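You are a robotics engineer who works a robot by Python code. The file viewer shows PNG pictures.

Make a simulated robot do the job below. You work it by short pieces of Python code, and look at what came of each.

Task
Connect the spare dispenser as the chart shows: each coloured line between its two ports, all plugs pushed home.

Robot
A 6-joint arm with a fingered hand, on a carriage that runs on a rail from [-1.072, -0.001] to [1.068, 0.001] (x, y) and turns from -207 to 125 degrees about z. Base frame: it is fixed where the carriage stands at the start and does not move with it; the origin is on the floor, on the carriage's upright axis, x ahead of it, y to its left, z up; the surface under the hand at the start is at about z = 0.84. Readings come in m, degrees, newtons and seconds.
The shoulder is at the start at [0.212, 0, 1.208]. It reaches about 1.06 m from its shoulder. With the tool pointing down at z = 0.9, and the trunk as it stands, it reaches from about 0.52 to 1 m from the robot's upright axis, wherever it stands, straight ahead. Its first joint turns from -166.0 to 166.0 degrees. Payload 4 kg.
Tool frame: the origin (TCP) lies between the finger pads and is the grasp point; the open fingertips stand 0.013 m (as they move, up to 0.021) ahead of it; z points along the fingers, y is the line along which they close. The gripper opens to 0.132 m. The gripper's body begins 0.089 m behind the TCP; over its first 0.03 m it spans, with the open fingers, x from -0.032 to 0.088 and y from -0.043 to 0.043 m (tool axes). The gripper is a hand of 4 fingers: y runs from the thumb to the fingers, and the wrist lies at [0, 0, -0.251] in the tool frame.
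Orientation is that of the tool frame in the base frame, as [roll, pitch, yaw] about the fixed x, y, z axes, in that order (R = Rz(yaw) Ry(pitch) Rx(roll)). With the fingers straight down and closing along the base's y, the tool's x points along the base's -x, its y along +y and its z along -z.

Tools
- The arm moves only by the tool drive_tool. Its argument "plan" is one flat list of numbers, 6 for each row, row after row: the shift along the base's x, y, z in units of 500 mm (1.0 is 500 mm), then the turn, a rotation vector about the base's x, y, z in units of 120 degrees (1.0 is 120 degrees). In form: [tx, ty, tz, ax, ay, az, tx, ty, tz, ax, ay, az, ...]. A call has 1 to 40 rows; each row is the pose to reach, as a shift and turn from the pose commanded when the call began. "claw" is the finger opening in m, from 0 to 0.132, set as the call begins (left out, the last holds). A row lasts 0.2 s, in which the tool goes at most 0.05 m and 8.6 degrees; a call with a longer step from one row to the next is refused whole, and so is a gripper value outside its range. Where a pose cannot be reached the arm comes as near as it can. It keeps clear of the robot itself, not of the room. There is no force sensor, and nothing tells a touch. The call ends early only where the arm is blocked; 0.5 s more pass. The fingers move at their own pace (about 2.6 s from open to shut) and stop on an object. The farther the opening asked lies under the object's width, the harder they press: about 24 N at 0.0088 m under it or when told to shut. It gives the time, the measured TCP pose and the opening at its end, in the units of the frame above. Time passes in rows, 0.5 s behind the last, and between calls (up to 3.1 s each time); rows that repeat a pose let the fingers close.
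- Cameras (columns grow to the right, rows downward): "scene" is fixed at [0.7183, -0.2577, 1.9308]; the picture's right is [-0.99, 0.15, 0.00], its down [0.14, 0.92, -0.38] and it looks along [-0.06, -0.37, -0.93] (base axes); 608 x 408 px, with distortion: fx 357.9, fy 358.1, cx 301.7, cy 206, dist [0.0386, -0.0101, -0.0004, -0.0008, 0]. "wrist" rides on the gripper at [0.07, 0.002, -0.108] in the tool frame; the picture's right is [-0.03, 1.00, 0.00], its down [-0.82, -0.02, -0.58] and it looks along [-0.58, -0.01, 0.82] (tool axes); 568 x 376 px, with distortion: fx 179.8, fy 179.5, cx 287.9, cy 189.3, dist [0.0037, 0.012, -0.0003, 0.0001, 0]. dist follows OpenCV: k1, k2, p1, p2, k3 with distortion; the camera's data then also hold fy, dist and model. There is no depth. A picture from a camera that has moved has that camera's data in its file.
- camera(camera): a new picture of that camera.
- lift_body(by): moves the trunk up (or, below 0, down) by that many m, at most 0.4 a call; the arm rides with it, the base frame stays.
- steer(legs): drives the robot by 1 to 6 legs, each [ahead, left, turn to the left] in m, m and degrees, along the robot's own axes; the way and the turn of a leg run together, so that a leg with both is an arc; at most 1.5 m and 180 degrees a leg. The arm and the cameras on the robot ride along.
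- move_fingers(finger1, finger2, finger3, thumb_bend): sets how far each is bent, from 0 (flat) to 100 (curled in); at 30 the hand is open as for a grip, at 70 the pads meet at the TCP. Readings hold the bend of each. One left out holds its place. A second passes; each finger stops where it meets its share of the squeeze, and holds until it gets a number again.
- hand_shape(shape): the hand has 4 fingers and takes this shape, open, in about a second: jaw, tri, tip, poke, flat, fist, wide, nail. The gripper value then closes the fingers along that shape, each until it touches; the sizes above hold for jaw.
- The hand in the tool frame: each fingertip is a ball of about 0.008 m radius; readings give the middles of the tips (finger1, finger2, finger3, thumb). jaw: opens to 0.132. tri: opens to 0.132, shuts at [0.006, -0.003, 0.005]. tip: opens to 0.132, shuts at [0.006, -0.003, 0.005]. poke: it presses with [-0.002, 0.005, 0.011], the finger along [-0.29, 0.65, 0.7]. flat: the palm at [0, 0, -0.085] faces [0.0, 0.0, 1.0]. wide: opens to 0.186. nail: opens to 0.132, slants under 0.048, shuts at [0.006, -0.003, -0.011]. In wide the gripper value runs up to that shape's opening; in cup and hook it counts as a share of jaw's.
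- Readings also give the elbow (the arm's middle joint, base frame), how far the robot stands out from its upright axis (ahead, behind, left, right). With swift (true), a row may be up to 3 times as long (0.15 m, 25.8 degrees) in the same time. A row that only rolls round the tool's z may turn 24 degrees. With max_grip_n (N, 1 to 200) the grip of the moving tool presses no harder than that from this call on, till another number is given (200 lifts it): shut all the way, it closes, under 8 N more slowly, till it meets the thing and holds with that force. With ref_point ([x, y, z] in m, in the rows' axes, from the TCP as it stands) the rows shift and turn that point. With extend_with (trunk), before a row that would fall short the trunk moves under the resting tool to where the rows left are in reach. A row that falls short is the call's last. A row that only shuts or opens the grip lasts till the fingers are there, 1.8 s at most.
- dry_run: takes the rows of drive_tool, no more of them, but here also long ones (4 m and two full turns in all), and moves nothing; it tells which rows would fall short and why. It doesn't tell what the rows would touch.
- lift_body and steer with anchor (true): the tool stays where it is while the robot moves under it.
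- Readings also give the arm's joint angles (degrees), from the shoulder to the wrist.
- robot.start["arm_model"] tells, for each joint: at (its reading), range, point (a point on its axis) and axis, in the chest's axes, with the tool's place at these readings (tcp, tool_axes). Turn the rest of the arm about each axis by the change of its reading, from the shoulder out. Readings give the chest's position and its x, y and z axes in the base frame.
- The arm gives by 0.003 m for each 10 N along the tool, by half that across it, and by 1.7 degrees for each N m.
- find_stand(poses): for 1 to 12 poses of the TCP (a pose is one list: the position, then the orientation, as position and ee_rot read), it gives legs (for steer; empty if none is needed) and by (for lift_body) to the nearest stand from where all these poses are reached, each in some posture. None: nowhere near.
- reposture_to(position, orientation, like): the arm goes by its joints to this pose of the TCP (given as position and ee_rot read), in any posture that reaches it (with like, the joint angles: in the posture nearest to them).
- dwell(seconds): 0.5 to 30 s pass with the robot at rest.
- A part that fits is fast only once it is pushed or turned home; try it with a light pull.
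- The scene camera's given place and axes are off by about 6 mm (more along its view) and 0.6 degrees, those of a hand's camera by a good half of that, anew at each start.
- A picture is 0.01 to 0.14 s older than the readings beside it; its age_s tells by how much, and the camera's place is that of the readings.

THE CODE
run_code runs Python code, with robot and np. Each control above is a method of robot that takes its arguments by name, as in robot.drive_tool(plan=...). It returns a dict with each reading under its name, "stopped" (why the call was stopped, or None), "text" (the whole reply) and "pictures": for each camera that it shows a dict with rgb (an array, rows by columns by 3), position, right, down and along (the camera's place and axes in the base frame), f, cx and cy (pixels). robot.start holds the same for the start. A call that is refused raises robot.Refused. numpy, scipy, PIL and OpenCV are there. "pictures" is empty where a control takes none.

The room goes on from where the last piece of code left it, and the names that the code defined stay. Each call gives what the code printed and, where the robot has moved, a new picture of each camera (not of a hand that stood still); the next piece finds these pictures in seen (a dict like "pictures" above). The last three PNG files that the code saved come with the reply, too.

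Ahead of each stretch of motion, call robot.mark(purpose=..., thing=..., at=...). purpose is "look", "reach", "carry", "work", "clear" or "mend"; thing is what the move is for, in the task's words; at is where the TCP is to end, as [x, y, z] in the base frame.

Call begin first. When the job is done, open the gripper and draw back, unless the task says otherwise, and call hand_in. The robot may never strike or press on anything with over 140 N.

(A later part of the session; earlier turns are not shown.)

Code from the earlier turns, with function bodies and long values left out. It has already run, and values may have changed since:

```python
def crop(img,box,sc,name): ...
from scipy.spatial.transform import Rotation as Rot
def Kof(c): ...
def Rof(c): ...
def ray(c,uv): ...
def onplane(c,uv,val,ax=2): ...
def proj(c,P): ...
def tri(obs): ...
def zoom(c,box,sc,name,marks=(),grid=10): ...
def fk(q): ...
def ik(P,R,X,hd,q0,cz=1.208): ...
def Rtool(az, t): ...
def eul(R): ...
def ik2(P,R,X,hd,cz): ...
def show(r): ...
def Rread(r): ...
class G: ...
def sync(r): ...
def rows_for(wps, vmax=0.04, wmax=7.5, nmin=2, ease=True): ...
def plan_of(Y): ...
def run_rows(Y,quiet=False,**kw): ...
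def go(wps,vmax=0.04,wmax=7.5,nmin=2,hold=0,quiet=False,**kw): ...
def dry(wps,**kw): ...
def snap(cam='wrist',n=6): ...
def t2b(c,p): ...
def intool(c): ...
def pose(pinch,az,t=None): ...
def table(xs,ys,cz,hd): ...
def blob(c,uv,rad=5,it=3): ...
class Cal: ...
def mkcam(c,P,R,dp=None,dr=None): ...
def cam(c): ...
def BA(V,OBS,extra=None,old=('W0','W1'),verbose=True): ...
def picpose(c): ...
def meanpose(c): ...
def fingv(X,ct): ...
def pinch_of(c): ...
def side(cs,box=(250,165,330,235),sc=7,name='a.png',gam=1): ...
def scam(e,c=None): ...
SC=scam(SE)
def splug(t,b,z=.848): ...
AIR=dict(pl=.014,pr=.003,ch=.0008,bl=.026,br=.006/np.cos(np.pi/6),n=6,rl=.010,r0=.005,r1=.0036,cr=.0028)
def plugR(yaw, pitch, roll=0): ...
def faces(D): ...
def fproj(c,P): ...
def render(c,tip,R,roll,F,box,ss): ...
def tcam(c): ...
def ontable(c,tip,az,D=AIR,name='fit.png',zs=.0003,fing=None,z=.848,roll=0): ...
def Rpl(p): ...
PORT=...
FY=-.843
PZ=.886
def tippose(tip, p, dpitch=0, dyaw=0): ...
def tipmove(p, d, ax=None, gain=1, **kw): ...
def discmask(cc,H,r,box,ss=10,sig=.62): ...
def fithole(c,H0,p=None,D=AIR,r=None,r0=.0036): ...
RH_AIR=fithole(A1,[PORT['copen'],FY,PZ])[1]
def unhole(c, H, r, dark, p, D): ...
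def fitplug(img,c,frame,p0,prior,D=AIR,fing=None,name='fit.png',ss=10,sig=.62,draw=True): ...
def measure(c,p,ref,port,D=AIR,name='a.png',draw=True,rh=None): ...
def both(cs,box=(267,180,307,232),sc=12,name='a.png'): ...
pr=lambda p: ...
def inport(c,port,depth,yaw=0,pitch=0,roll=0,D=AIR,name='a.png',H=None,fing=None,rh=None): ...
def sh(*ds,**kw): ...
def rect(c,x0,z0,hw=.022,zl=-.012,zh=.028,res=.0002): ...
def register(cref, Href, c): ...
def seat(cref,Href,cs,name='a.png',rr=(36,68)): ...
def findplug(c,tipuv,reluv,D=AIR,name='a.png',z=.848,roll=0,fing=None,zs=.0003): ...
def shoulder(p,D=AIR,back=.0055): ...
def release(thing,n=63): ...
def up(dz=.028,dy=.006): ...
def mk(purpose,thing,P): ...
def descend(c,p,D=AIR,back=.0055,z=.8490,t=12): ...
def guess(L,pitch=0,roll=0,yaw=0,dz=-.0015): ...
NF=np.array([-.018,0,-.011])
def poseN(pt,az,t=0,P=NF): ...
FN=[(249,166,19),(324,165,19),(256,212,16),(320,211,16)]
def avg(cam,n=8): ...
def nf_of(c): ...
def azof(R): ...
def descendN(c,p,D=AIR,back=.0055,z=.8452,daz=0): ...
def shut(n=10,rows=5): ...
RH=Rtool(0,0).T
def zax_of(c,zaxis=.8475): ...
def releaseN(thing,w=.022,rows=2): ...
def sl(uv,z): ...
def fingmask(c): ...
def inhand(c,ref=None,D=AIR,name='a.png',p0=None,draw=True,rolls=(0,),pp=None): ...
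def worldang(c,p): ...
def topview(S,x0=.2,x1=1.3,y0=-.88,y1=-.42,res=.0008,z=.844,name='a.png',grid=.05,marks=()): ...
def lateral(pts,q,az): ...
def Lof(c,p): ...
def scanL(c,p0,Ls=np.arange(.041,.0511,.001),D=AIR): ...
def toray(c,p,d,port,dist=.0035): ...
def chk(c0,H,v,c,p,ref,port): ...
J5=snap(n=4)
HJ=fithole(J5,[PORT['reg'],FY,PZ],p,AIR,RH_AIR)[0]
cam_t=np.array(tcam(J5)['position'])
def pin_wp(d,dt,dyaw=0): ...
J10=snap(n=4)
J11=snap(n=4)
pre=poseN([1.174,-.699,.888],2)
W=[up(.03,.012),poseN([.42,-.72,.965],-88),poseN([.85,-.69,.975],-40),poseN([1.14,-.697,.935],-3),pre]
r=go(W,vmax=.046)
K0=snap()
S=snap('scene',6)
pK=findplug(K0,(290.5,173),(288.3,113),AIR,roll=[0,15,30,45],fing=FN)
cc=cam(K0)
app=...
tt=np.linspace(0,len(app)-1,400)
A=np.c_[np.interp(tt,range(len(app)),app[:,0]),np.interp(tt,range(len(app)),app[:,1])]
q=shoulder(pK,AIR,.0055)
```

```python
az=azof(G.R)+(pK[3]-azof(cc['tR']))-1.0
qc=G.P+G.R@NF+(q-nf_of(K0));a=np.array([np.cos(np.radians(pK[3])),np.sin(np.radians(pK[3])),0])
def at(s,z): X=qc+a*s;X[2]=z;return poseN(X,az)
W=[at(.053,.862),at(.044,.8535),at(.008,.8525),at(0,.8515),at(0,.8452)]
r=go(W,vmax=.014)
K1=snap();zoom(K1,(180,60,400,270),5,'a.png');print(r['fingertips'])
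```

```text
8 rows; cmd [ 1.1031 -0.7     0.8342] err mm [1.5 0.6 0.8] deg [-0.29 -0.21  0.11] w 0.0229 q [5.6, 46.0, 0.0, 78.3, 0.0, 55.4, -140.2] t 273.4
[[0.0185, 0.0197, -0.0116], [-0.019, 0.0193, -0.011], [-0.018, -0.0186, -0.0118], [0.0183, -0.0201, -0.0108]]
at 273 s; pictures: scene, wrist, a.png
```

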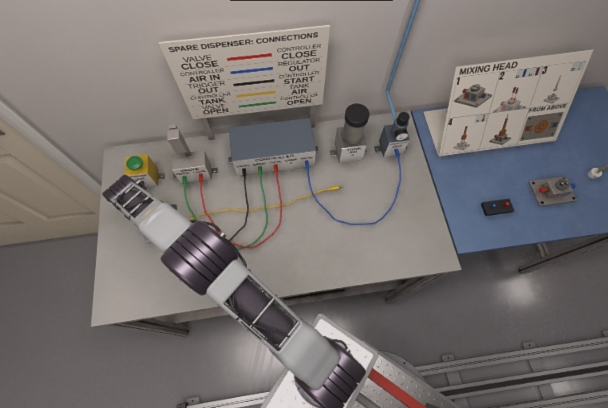

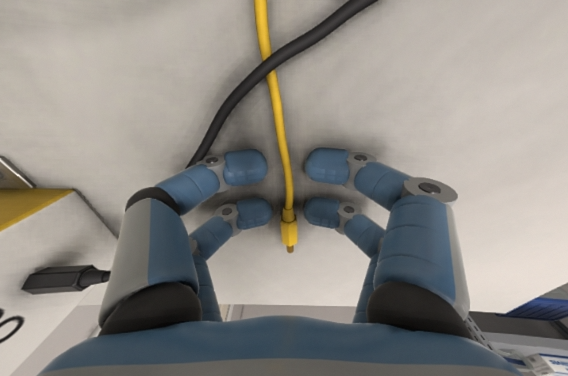

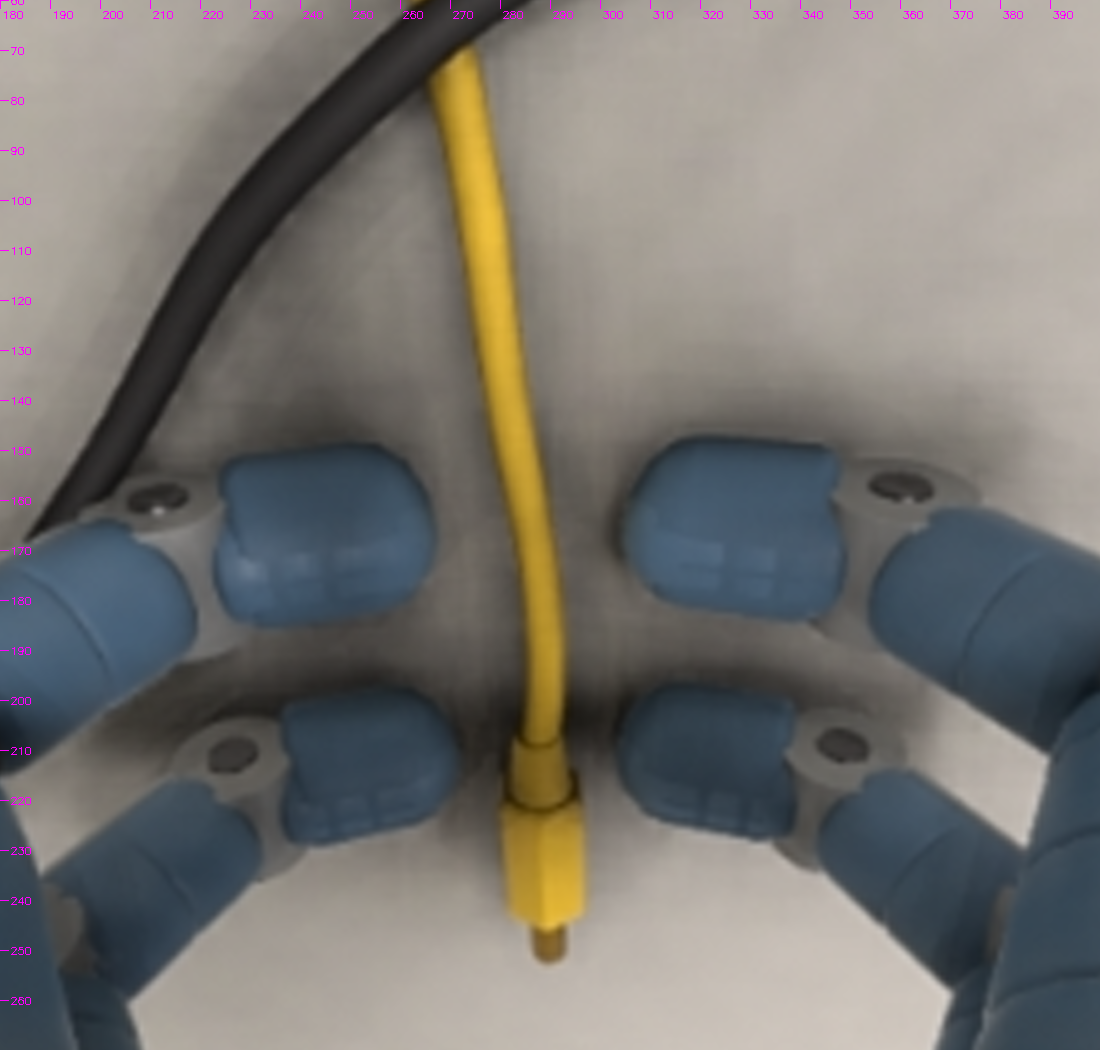

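```python
Y=np.zeros((5,6));Y[:,2]=-.0012
r=run_rows(Y,claw=0.0,max_grip_n=12);print(r['fingertips'])
mk('carry','yellow line: first plug round the loops to CONTROLLER TANK',poseN([PORT['ctank'],FY+.06,PZ],-90)[0])
r=sh([0,.001,.009],[0,.018,.022],vmax=.008)
K2=snap()
zoom(K2,(230,140,350,270),7,'b.png')
print(r['fingertips'])
G.pp=(-1,3);refK=np.array([-.0455,0,.002])
p,ref=inhand(K2,refK,AIR,p0=guess(.0455,0,0,3),rolls=(0,15,30,45))
```

```text
5 rows; cmd [ 1.1031 -0.7     0.833 ] err mm [ 0.8 -2.8  5.9] deg [-0.59 -0.22  0.01] w 0.0 q [5.7, 46.1, 0.0, 77.9, -0.2, 55.5, -140.1] t 274.9
[[0.0184, 0.0087, -0.0095], [-0.0179, 0.0122, -0.0101], [-0.0182, -0.0054, -0.0097], [0.0184, -0.0081, -0.0099]]
6 rows; cmd [ 1.1031 -0.682   0.855 ] err mm [ 1.3  0.2 -0.3] deg [-0.1  -0.1   0.11] w 0.0 q [4.5, 43.1, 0.0, 80.9, 0.0, 55.7, -139.1] t 276.6
[[0.0186, 0.0081, -0.0107], [-0.0168, 0.0093, -0.0113], [-0.0182, -0.0034, -0.0118], [0.0179, -0.008, -0.0114]]
tip mm (from pinch) [45.4  7.  -1.6] yaw/pitch/roll [ 5.  -3.5 42.6] pinch in plug [-45.6  -0.1  -1.2] rms 16.1 px [296.71 248.72]
at 277 s; pictures: scene, wrist, b.png, a.png
```

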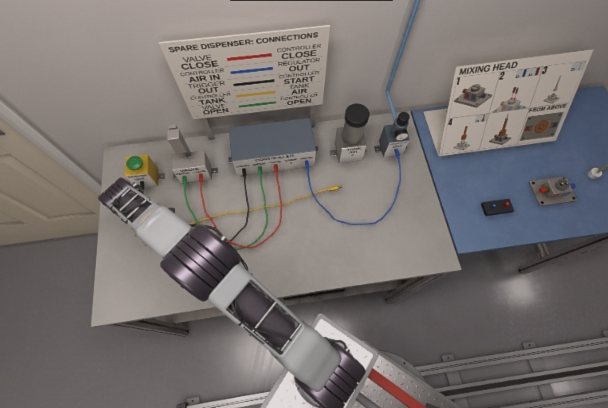

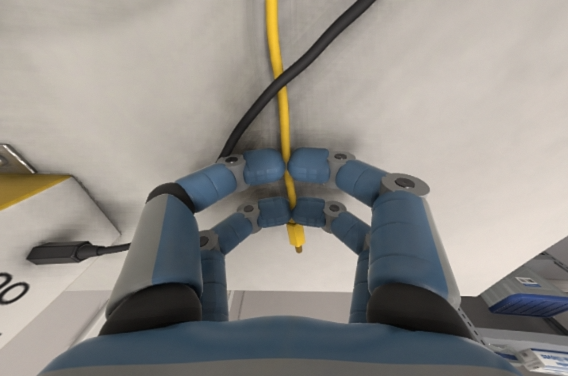

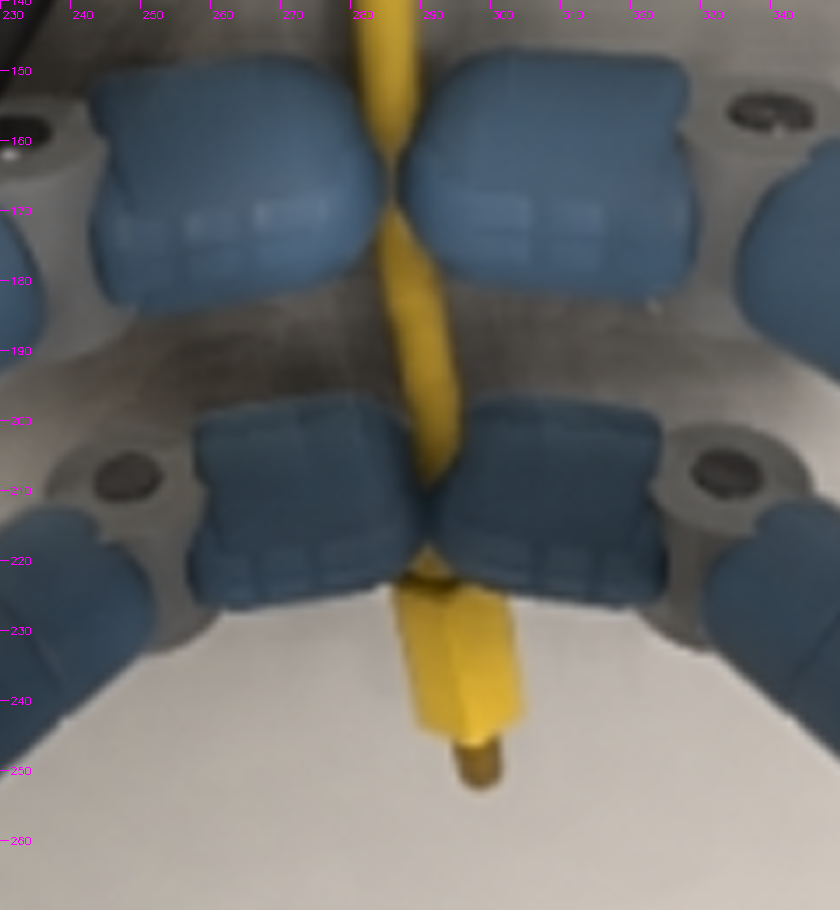

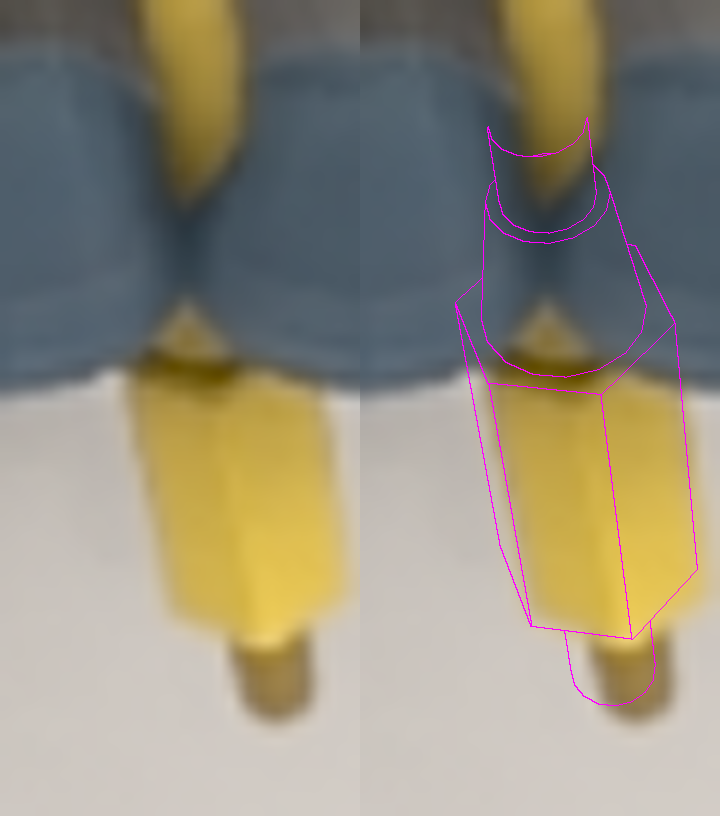

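```python
p,ref=inhand(K2,refK,AIR,p0=np.r_[guess(.0455,0,0,6,-.0005)[:3]+RH@[0,.003,0],6,0,0],rolls=(0,-10),name='c.png')
W=[poseN([1.10,-.61,.875],-3),poseN([1.04,-.54,.89],-12),poseN([.93,-.495,.94],-32),poseN([.78,-.495,1.02],-62),poseN([.66,-.545,1.05],-88)]
t=robot.dry_run(plan=plan_of(rows_for(W,vmax=.033)))['text'];print(t)
if 'every row is in reach' in t:
    r=go(W,vmax=.033)
    K3=snap(n=3);S=snap('scene',4);topview(S,name='b.png')
```

```text
tip mm (from pinch) [45.3  8.7 -0.2] yaw/pitch/roll [ 6.5 -2.3 -1.4] pinch in plug [-45.6  -0.6  -1.6] rms 11.8 px [298.8  249.94]
every row is in reach
fingertips at the last pose, as now bent (base frame): [[0.667, -0.51, 1.049], [0.67, -0.546, 1.049], [0.657, -0.546, 1.049], [0.651, -0.51, 1.049]]
20 rows; cmd [ 0.6594 -0.527   1.039 ] err mm [-0.4 -1.9 -0.7] deg [-0.11  0.3  -0.  ] w 0.0 q [46.7, -9.7, 0.0, 126.8, -0.3, 62.8, -90.6] t 281.1
at 281 s; pictures: scene, wrist, c.png, b.png
```

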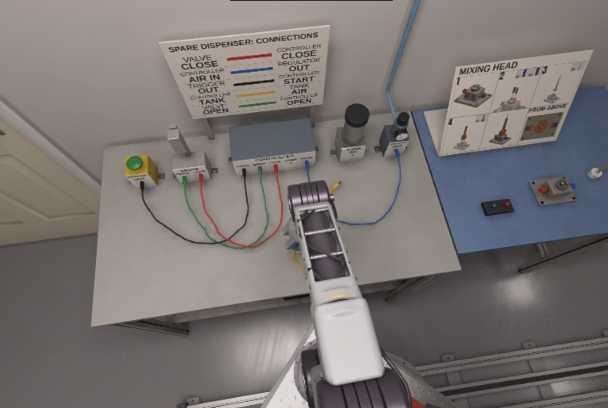

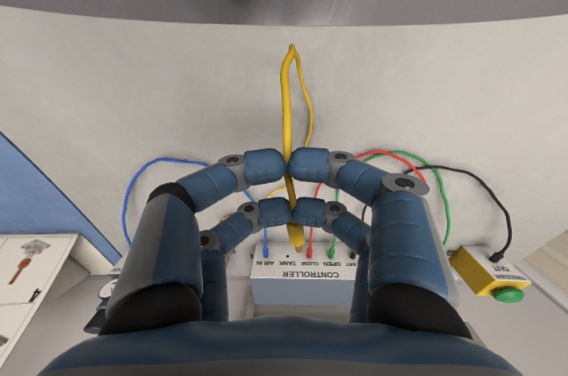

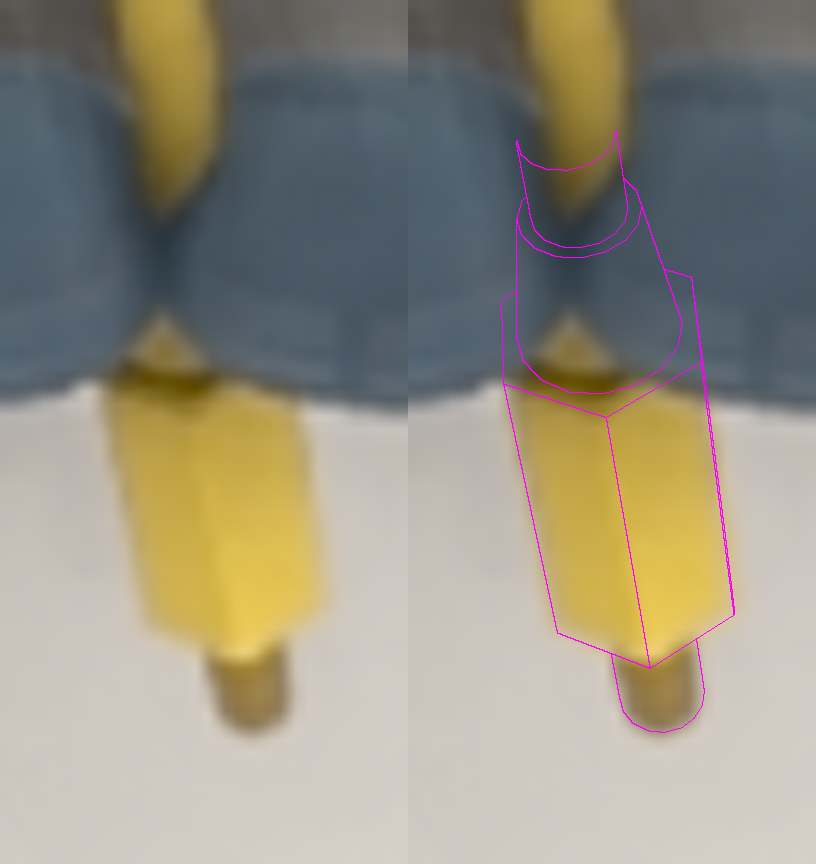

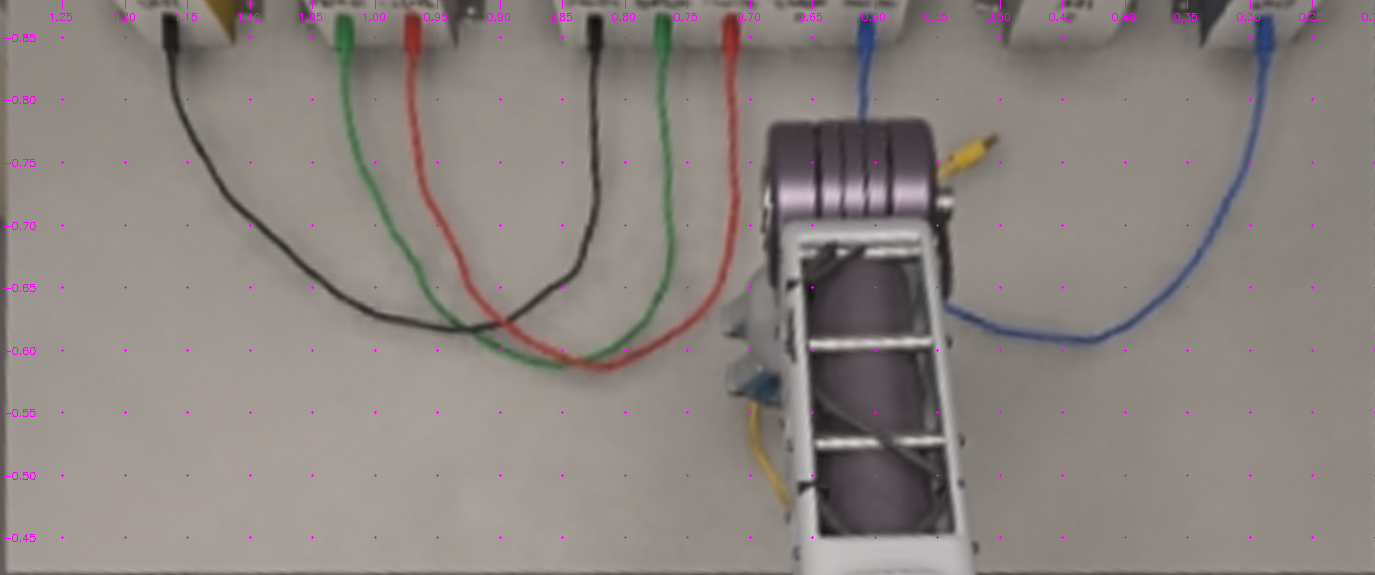

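```python
p0=p.copy();p,ref=inhand(K3,refK,AIR,p0=p,rolls=(0,),name='c.png')
if np.abs(p[3:5]-p0[3:5]).max()>4 or np.linalg.norm(p[:3]-p0[:3])>.003: print('fit moved; keep old'); p=p0
T=tippose([PORT['ctank'],FY+.013,PZ+.0005],p,dpitch=.5)
print(azof(T[1]),T[0])
W=[poseN([.735,-.585,1.015],-92),poseN([.73,-.67,.95],-100),(T[0]+[.012,.04,.024],T[1]),T]
mk('carry','yellow line: first plug to CONTROLLER TANK',T[0])
t=robot.dry_run(plan=plan_of(rows_for(W,vmax=.033)))['text'];print(t)
if 'every row is in reach' in t:
    r=go(W,vmax=.033)
    K4=snap()
    p,d,ax=measure(K4,p,refK,'ctank',AIR)
    zoom(K4,(220,170,350,300),7,'b.png')
```

```text
tip mm (from pinch) [45.3  8.8 -0.5] yaw/pitch/roll [ 6.5 -3.6 -1. ] pinch in plug [-45.6  -0.5  -2.4] rms 19.0 px [298.88 249.71]
-96.48874291291413 [ 0.6606 -0.767   0.8714]
every row is in reach
fingertips at the last pose, as now bent (base frame): [[0.671, -0.75, 0.879], [0.669, -0.786, 0.883], [0.655, -0.785, 0.883], [0.655, -0.748, 0.88]]
13 rows; cmd [ 0.6606 -0.767   0.8714] err mm [ 1.8 -1.4 -1.2] deg [ 0.05  0.36 -0.04] w 0.0 q [47.0, 29.3, 0.0, 104.1, -0.6, 42.6, -82.2] t 284.3
tip mm (from pinch) [45.4  7.9  0.3] yaw/pitch/roll [ 5.7 -1.3 -2.1] pinch in plug [-45.7  -0.7  -1.4] rms 6.0 px [297.84 250.6 ]
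hole px [298.29 257.47] [ 0.6629 -0.843   0.886 ] rms 4.5 | tip-hole mm [ 0.8 11.8  0.3] | world yaw,pitch -0.8 2.8 | tip(cmd)-tip [-2.4  1.3  1.1]
at 285 s; pictures: scene, wrist, c.png, a.png, b.png
```

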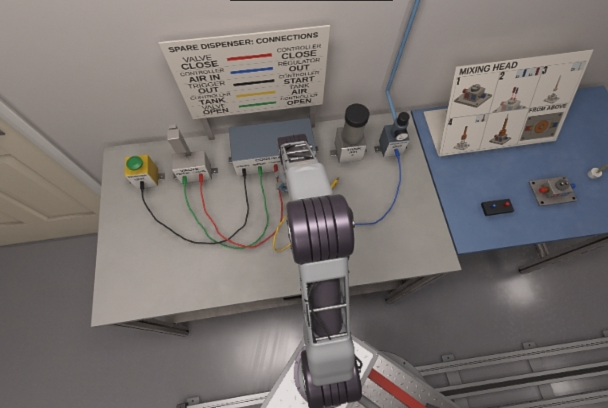

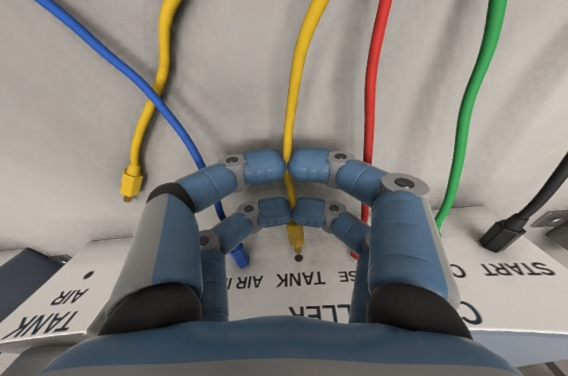

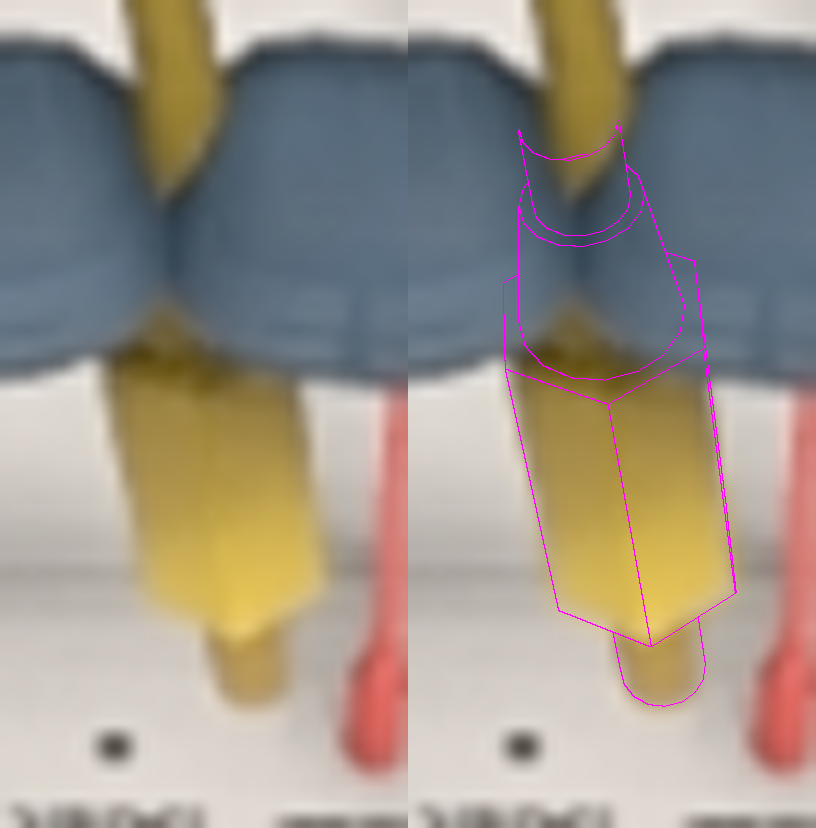

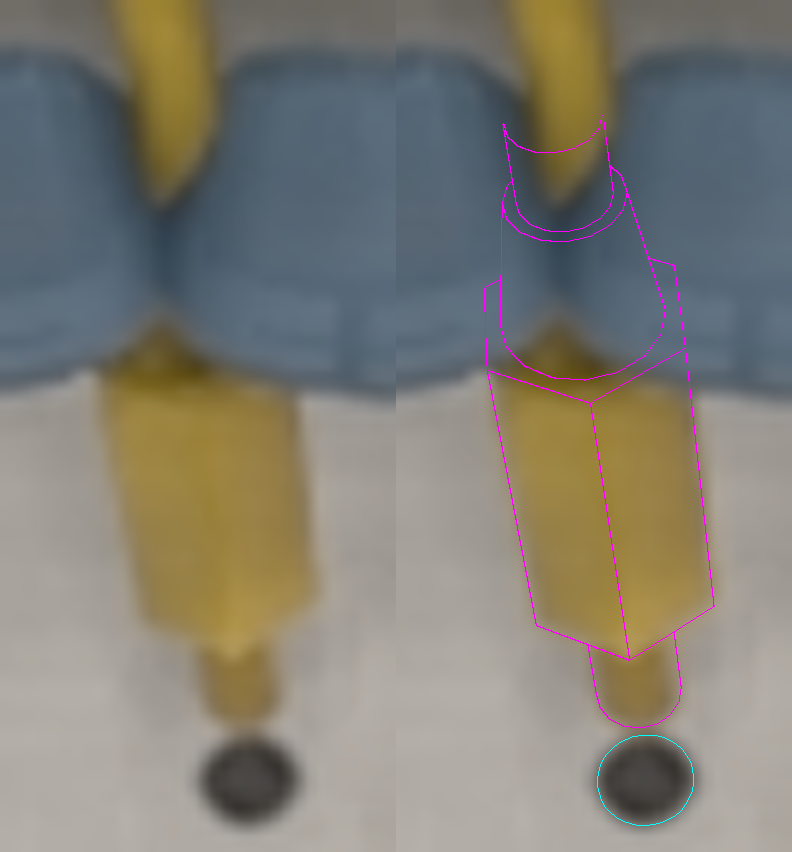

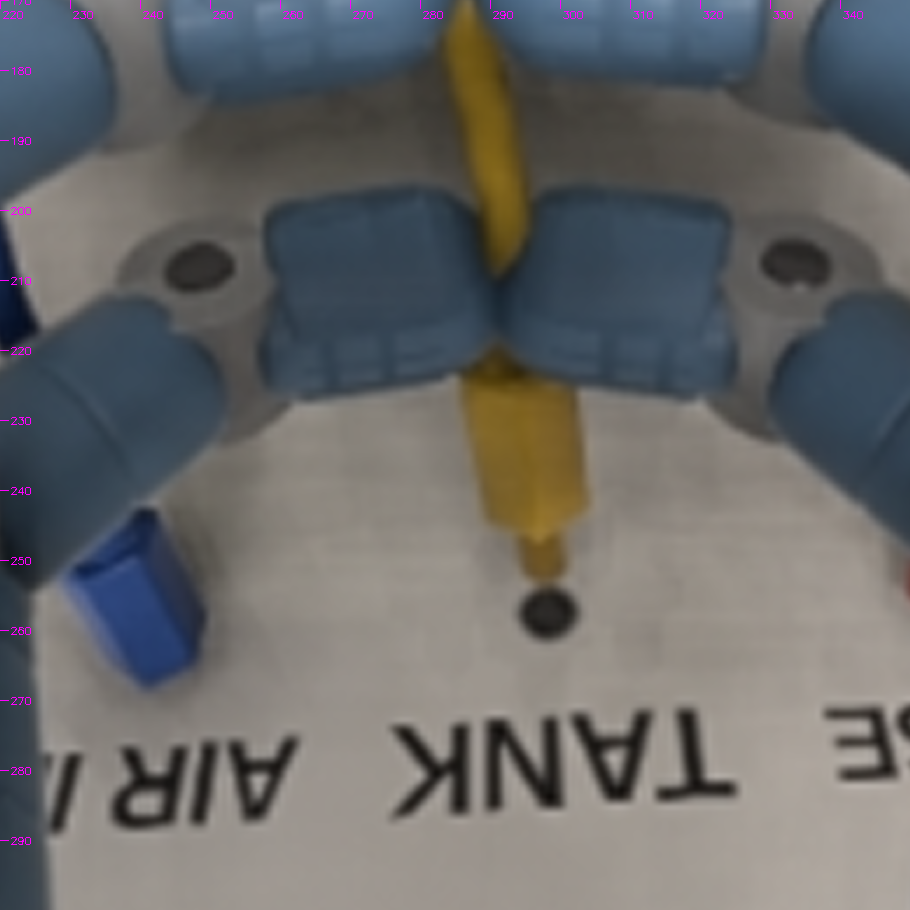

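```python
HK=fithole(K4,[PORT['ctank'],FY,PZ],p,AIR,RH_AIR)[0]
Rn=Rot.from_rotvec([np.radians(2.5),0,0]).as_matrix()@G.R
v=Rn@(cam_t-p[:3]);v=v/v[1];print('ray',v,'t',-np.degrees(np.arcsin(Rn[1,2])),'axis',Rn@Rpl(p)[:,0])
tipc=G.P+G.R@p[:3]+(v*.004+[0,0,-.0004]-d)
r=go([(tipc-Rn@p[:3],Rn)],vmax=.008)
K5=snap(n=5)
p,d=chk(K4,HK,v,K5,p,refK,'ctank')
```

```text
ray [0.07  1.    0.669] t 1.6307707353991037 axis [-0.0137 -0.9999  0.0049]
3 rows; cmd [ 0.6601 -0.7742  0.8761] err mm [ 0.  -0.1 -0.7] deg [-0.01  0.59 -0.14] w 0.0 q [47.1, 30.9, 0.0, 100.3, -0.7, 47.3, -82.1] t 285.8
tip mm (from pinch) [45.3  7.9  0.7] yaw/pitch/roll [ 5.9 -0.4 -1.9] pinch in plug [-45.6  -0.6  -1. ] rms 5.2 px [297.91 250.9 ]
hole px [298.86 251.98] [ 0.6616 -0.843   0.8869] rms 4.6 | tip-hole mm [-0.4  4.8  2. ] | world yaw,pitch -0.7 1.3 | tip(cmd)-tip [-0.3  0.6  0.8]
registered tip-hole [-0.3  4.8  1.9] off ray [-0.6  0.  -1.3]
at 286 s; pictures: scene, wrist, a.png
```

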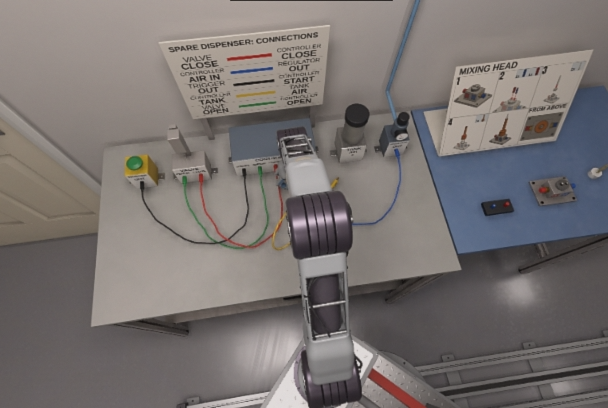

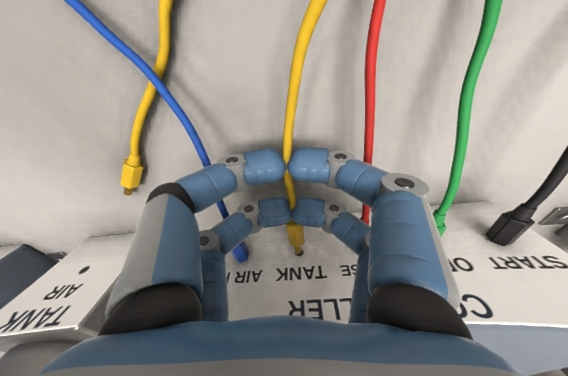

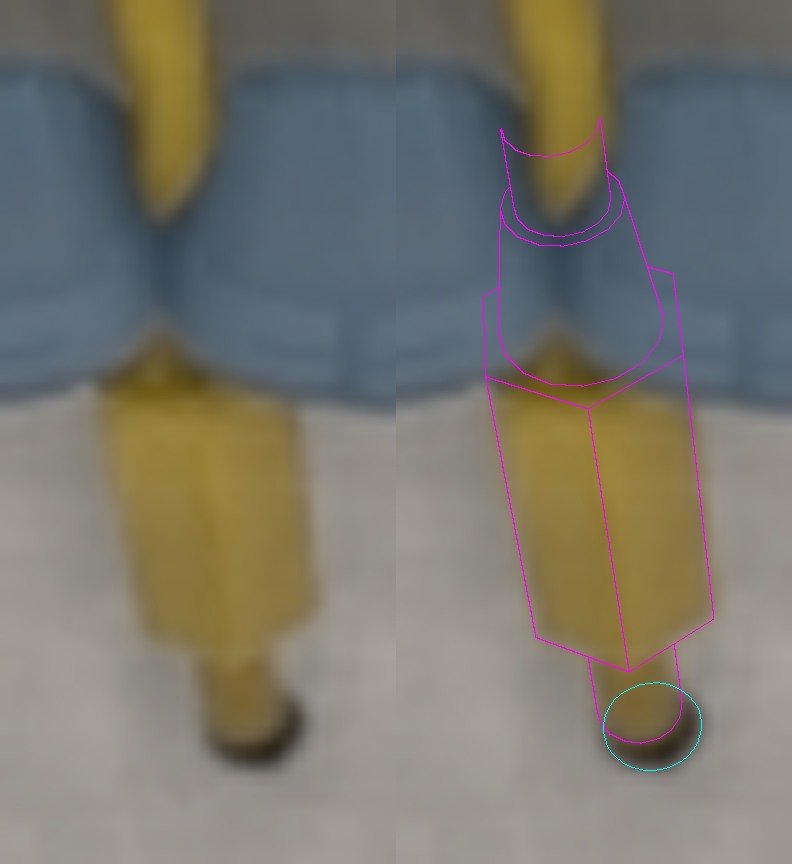

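```python
mk('work','yellow line: push plug home in CONTROLLER TANK',G.P+[.0004,-.026,-.002])
r=sh([.0005,-.003,-.0008],[.0004,-.0052,-.002],[.0004,-.0088,-.002],vmax=.003)
K6=snap(n=4)
seat(K4,HK,[K5,K6])
both([K5,K6],(286,238,310,264),20,'b.png')
```

```text
5 rows; cmd [ 0.6605 -0.783   0.8741] err mm [ 1.2 -0.1 -0.2] deg [-0.01  0.59 -0.14] w 0.0 q [46.9, 31.9, 0.0, 98.8, -0.8, 47.8, -82.0] t 287.3
[ 0.6615 -0.843   0.887 ] 0.98 pinch [ 0.6584 -0.7923  0.8869]
[ 0.6613 -0.843   0.8872] 0.98 pinch [ 0.6593 -0.8015  0.8852]
at 288 s; pictures: scene, wrist, a.png, b.png
```

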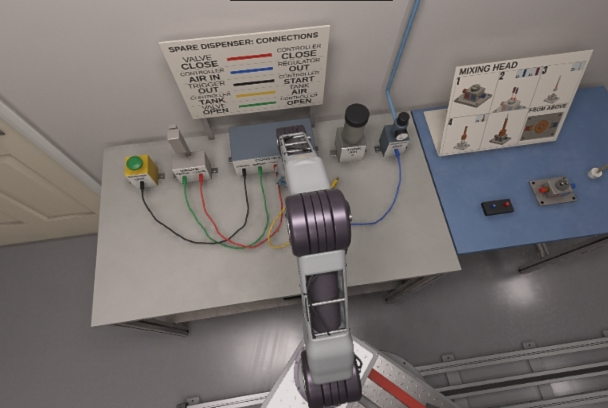

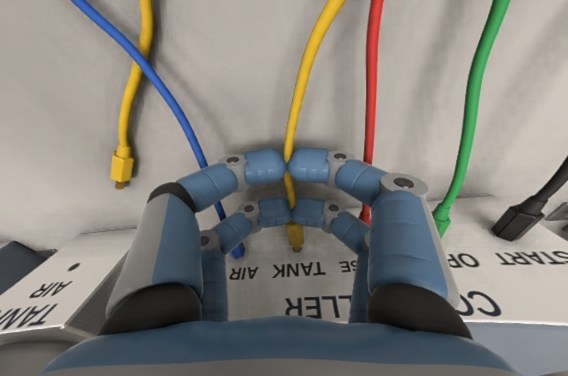

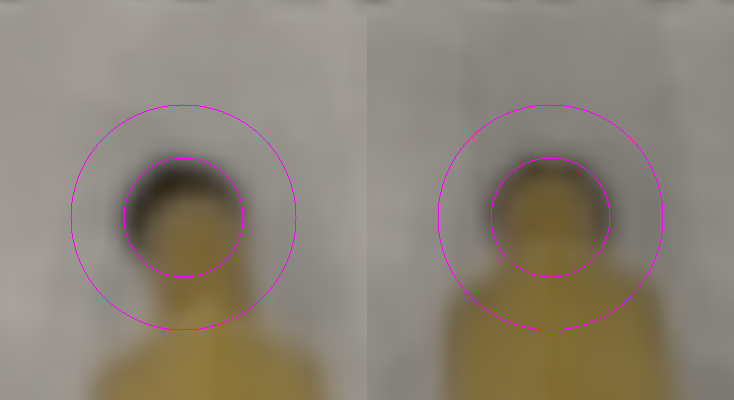

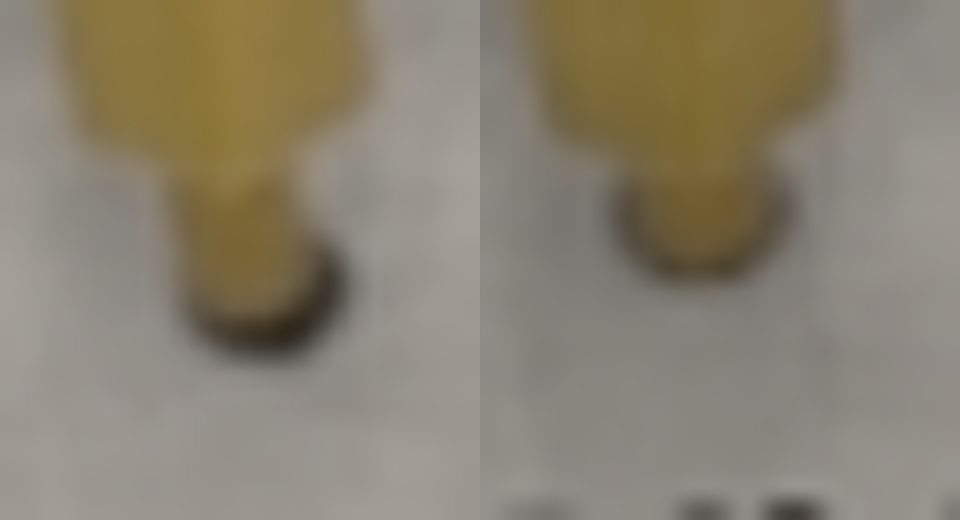

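```python
r=sh([0,-.005,.0008],[0,-.0185,.0012],vmax=.004,max_grip_n=200)
print('lag',(np.array(r['position'])-G.P)*1e3)
K7=snap(n=4)
seat(K4,HK,[K6,K7])
both([K6,K7],(260,195,325,265),8,'b.png')
```

```text
7 rows; cmd [ 0.6605 -0.8015  0.8753] err mm [ 1.   6.  -1.6] deg [0.17 0.47 0.16] w 0.0 q [47.0, 33.4, 0.0, 96.1, -0.7, 49.2, -82.2] t 289.3
lag [ 1.0147  5.9665 -1.6465]
[ 0.6613 -0.843   0.8872] 0.98 pinch [ 0.6593 -0.8015  0.8852]
[ 0.6609 -0.843   0.8872] 0.98 pinch [ 0.6589 -0.8127  0.8851]
at 290 s; pictures: scene, wrist, a.png, b.png
```

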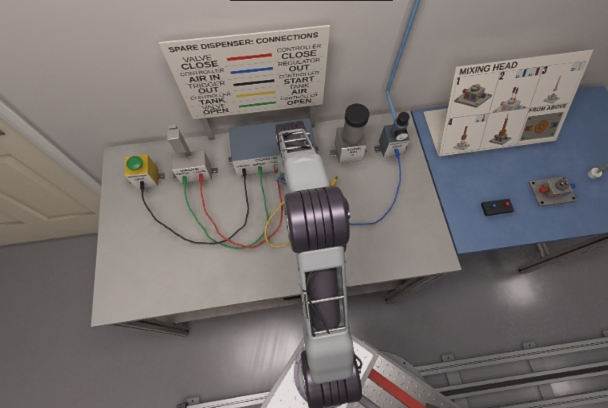

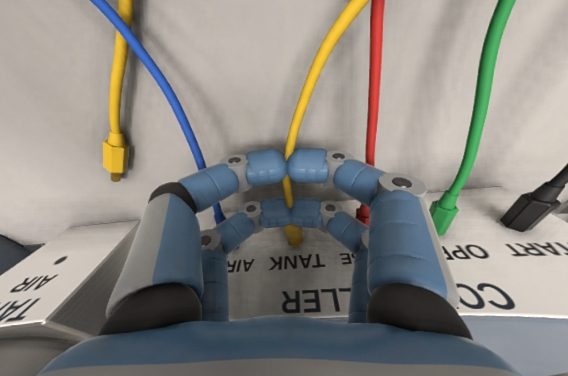

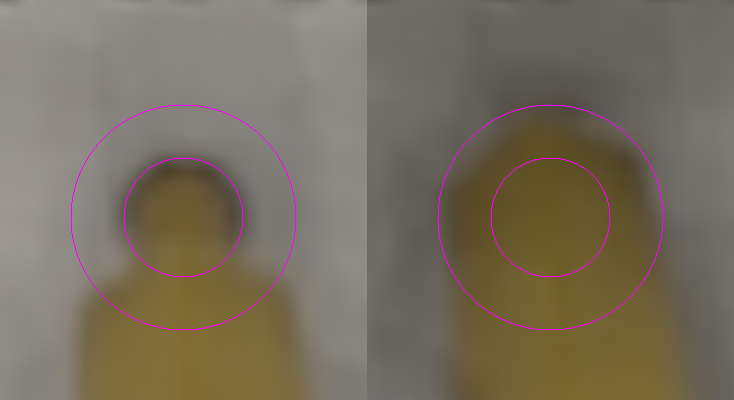

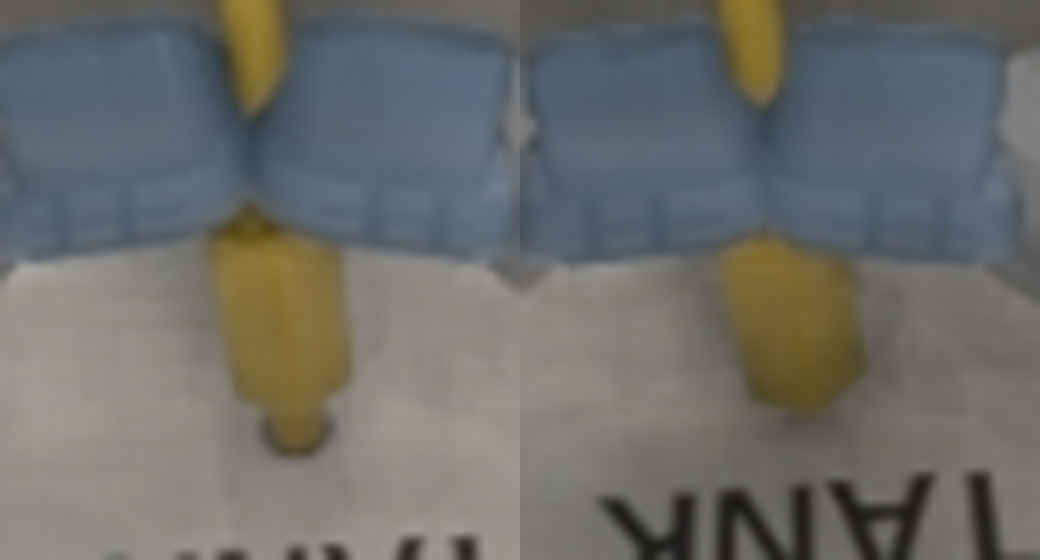

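```python
r=sh([0,-.0022,0],vmax=.004)
lag=np.array(r['position'])-G.P;print('lag',lag*1e3)
K8=snap(n=3)
mk('work','yellow line: light pull on plug in CONTROLLER TANK',G.P+[0,lag[1]+.0025,0])
r=sh([0,lag[1]+.0025,0],vmax=.005)
print('lag',(np.array(r['position'])-G.P)*1e3)
K9=snap(n=4)
seat(K4,HK,[K7,K8,K9])
S=snap('scene',4);topview(S,name='b.png')
zoom(K9,(70,0,230,200),5,'c.png')
```

```text
2 rows; cmd [ 0.6605 -0.8037  0.8753] err mm [ 1.4  8.  -2. ] deg [0.28 0.56 0.16] w 0.0 q [46.9, 33.5, 0.0, 96.0, -0.8, 49.2, -82.2] t 290.7
lag [ 1.4147  7.9665 -2.0465]
4 rows; cmd [ 0.6605 -0.7932  0.8753] err mm [ 0.3 -1.4 -1.3] deg [-0.11  0.6   0.06] w 0.0 q [47.0, 32.9, 0.0, 96.8, -0.8, 48.5, -82.1] t 292.8
lag [ 0.3147 -1.4    -1.3465]
[ 0.6609 -0.843   0.8872] 0.98 pinch [ 0.6589 -0.8127  0.8851]
[ 0.6623 -0.843   0.886 ] 0.98 pinch [ 0.6606 -0.8124  0.8842]
[ 0.6623 -0.843   0.8866] 0.98 pinch [ 0.6599 -0.8111  0.885 ]
at 293 s; pictures: scene, wrist, a.png, b.png, c.png
```

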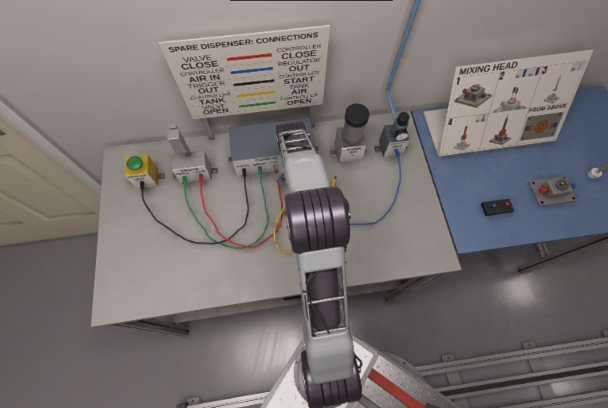

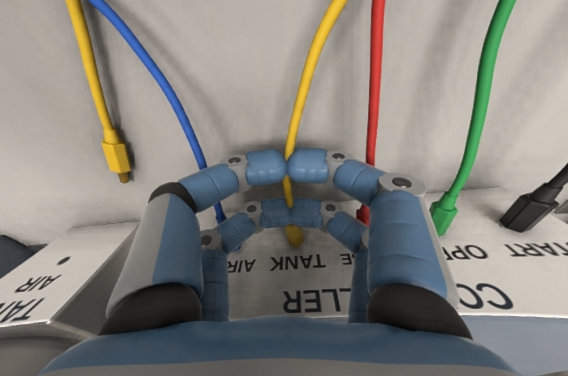

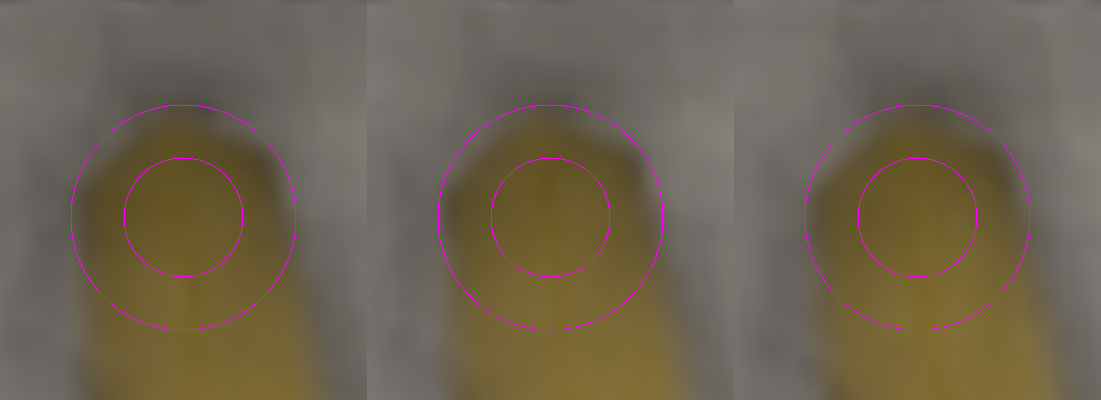

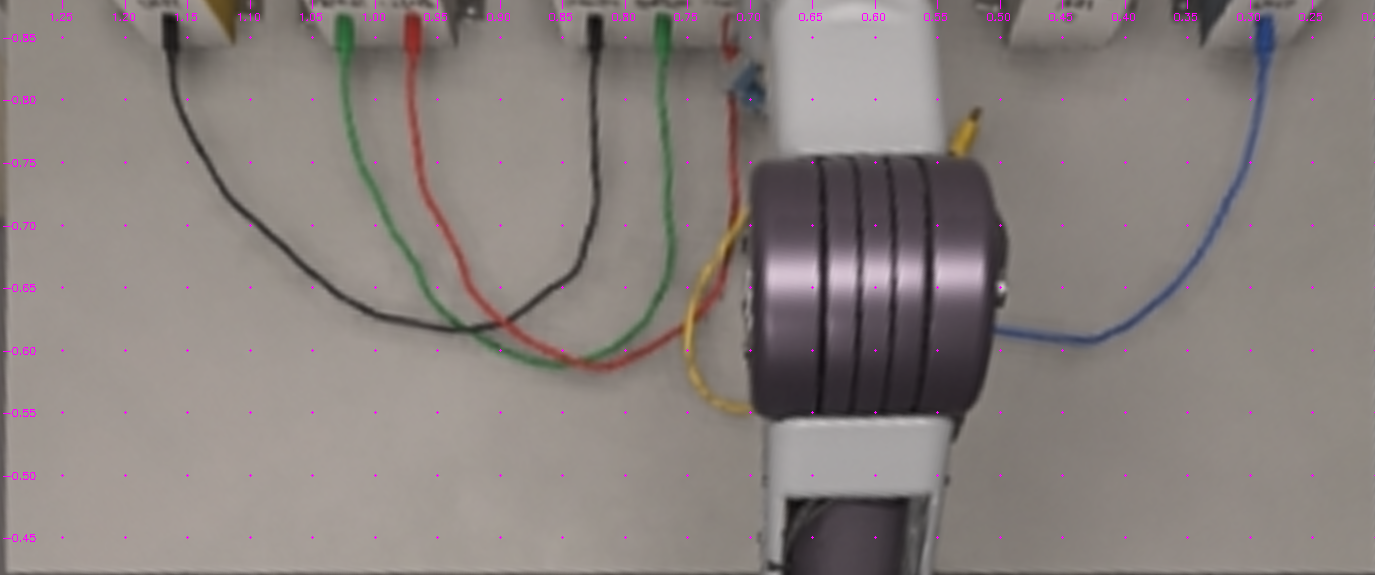

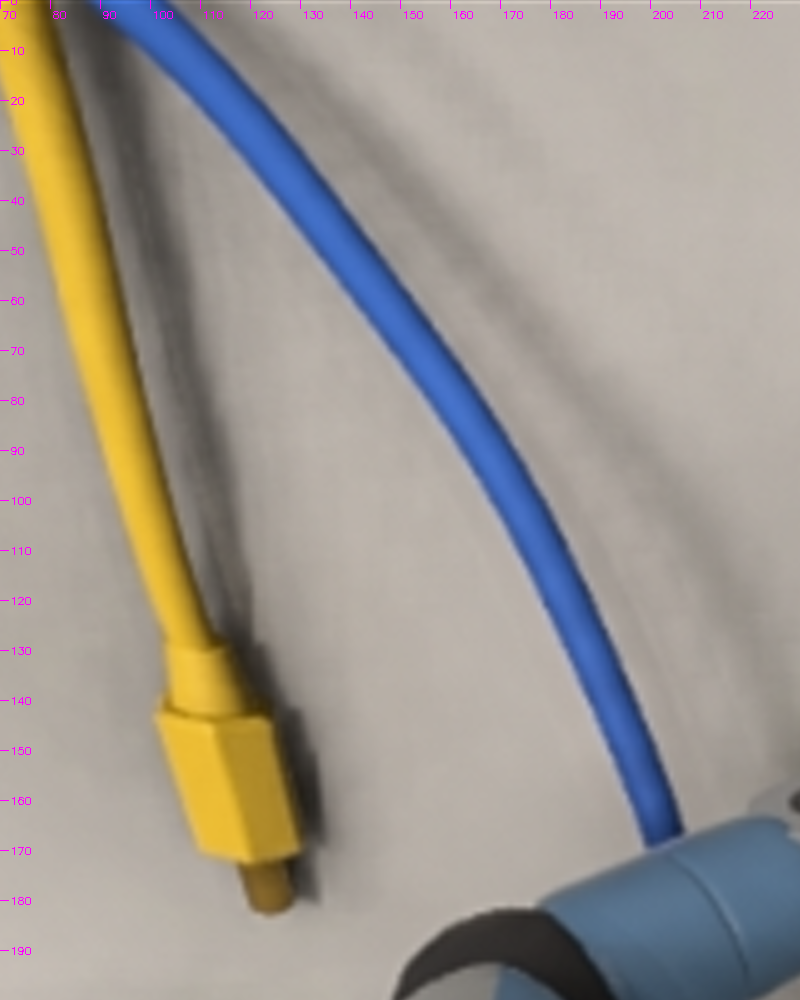

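```python
pM=findplug(K9,(124.3,180.5),(109,130),AIR,roll=[15,30,45],z=.8472,name='c.png')
q=shoulder(pM,AIR,.0055);azM=(pM[3]+360)%360-360;print(q,azM)
pre=poseN([q[0],q[1],.88],azM)
W=[up(.034,.008),poseN([.60,-.775,.945],(azM-96)/2),poseN([q[0]+.004,q[1]-.001,.915],azM),pre]
t=robot.dry_run(plan=plan_of(rows_for(W,vmax=.03)))['text'];print(t)
if 'every row is in reach' in t and -135<azM<-100:
    releaseN('yellow line plug in CONTROLLER TANK',w=.018)
    mk('reach','yellow line: second plug',poseN([q[0],q[1],.8452],azM)[0])
    r=go(W,vmax=.03)
    M0=snap(); zoom(M0,(230,110,360,250),7,'a.png')
    S=snap('scene',4);topview(S,name='b.png')
```

```text
by hand: len 0.0465 az -115.4 | fit tip [ 0.5182 -0.7929  0.8472] az,pitch,roll [-115.5    0.9   30.7] rms 10.4
[ 0.5374 -0.7526  0.8495] -115.52661307328071
every row is in reach
fingertips at the last pose, as now bent (base frame): [[0.56, -0.724, 0.879], [0.544, -0.757, 0.88], [0.536, -0.753, 0.88], [0.547, -0.718, 0.879]]
9 rows; cmd [ 0.5452 -0.7364  0.869 ] err mm [ 1.8 -1.5 -1.2] deg [0.08 0.4  0.13] w 0.0187 q [59.3, 29.3, 0.0, 104.5, -0.5, 46.2, -75.6] t 296.1
at 296 s; pictures: scene, wrist, c.png, a.png, b.png
```

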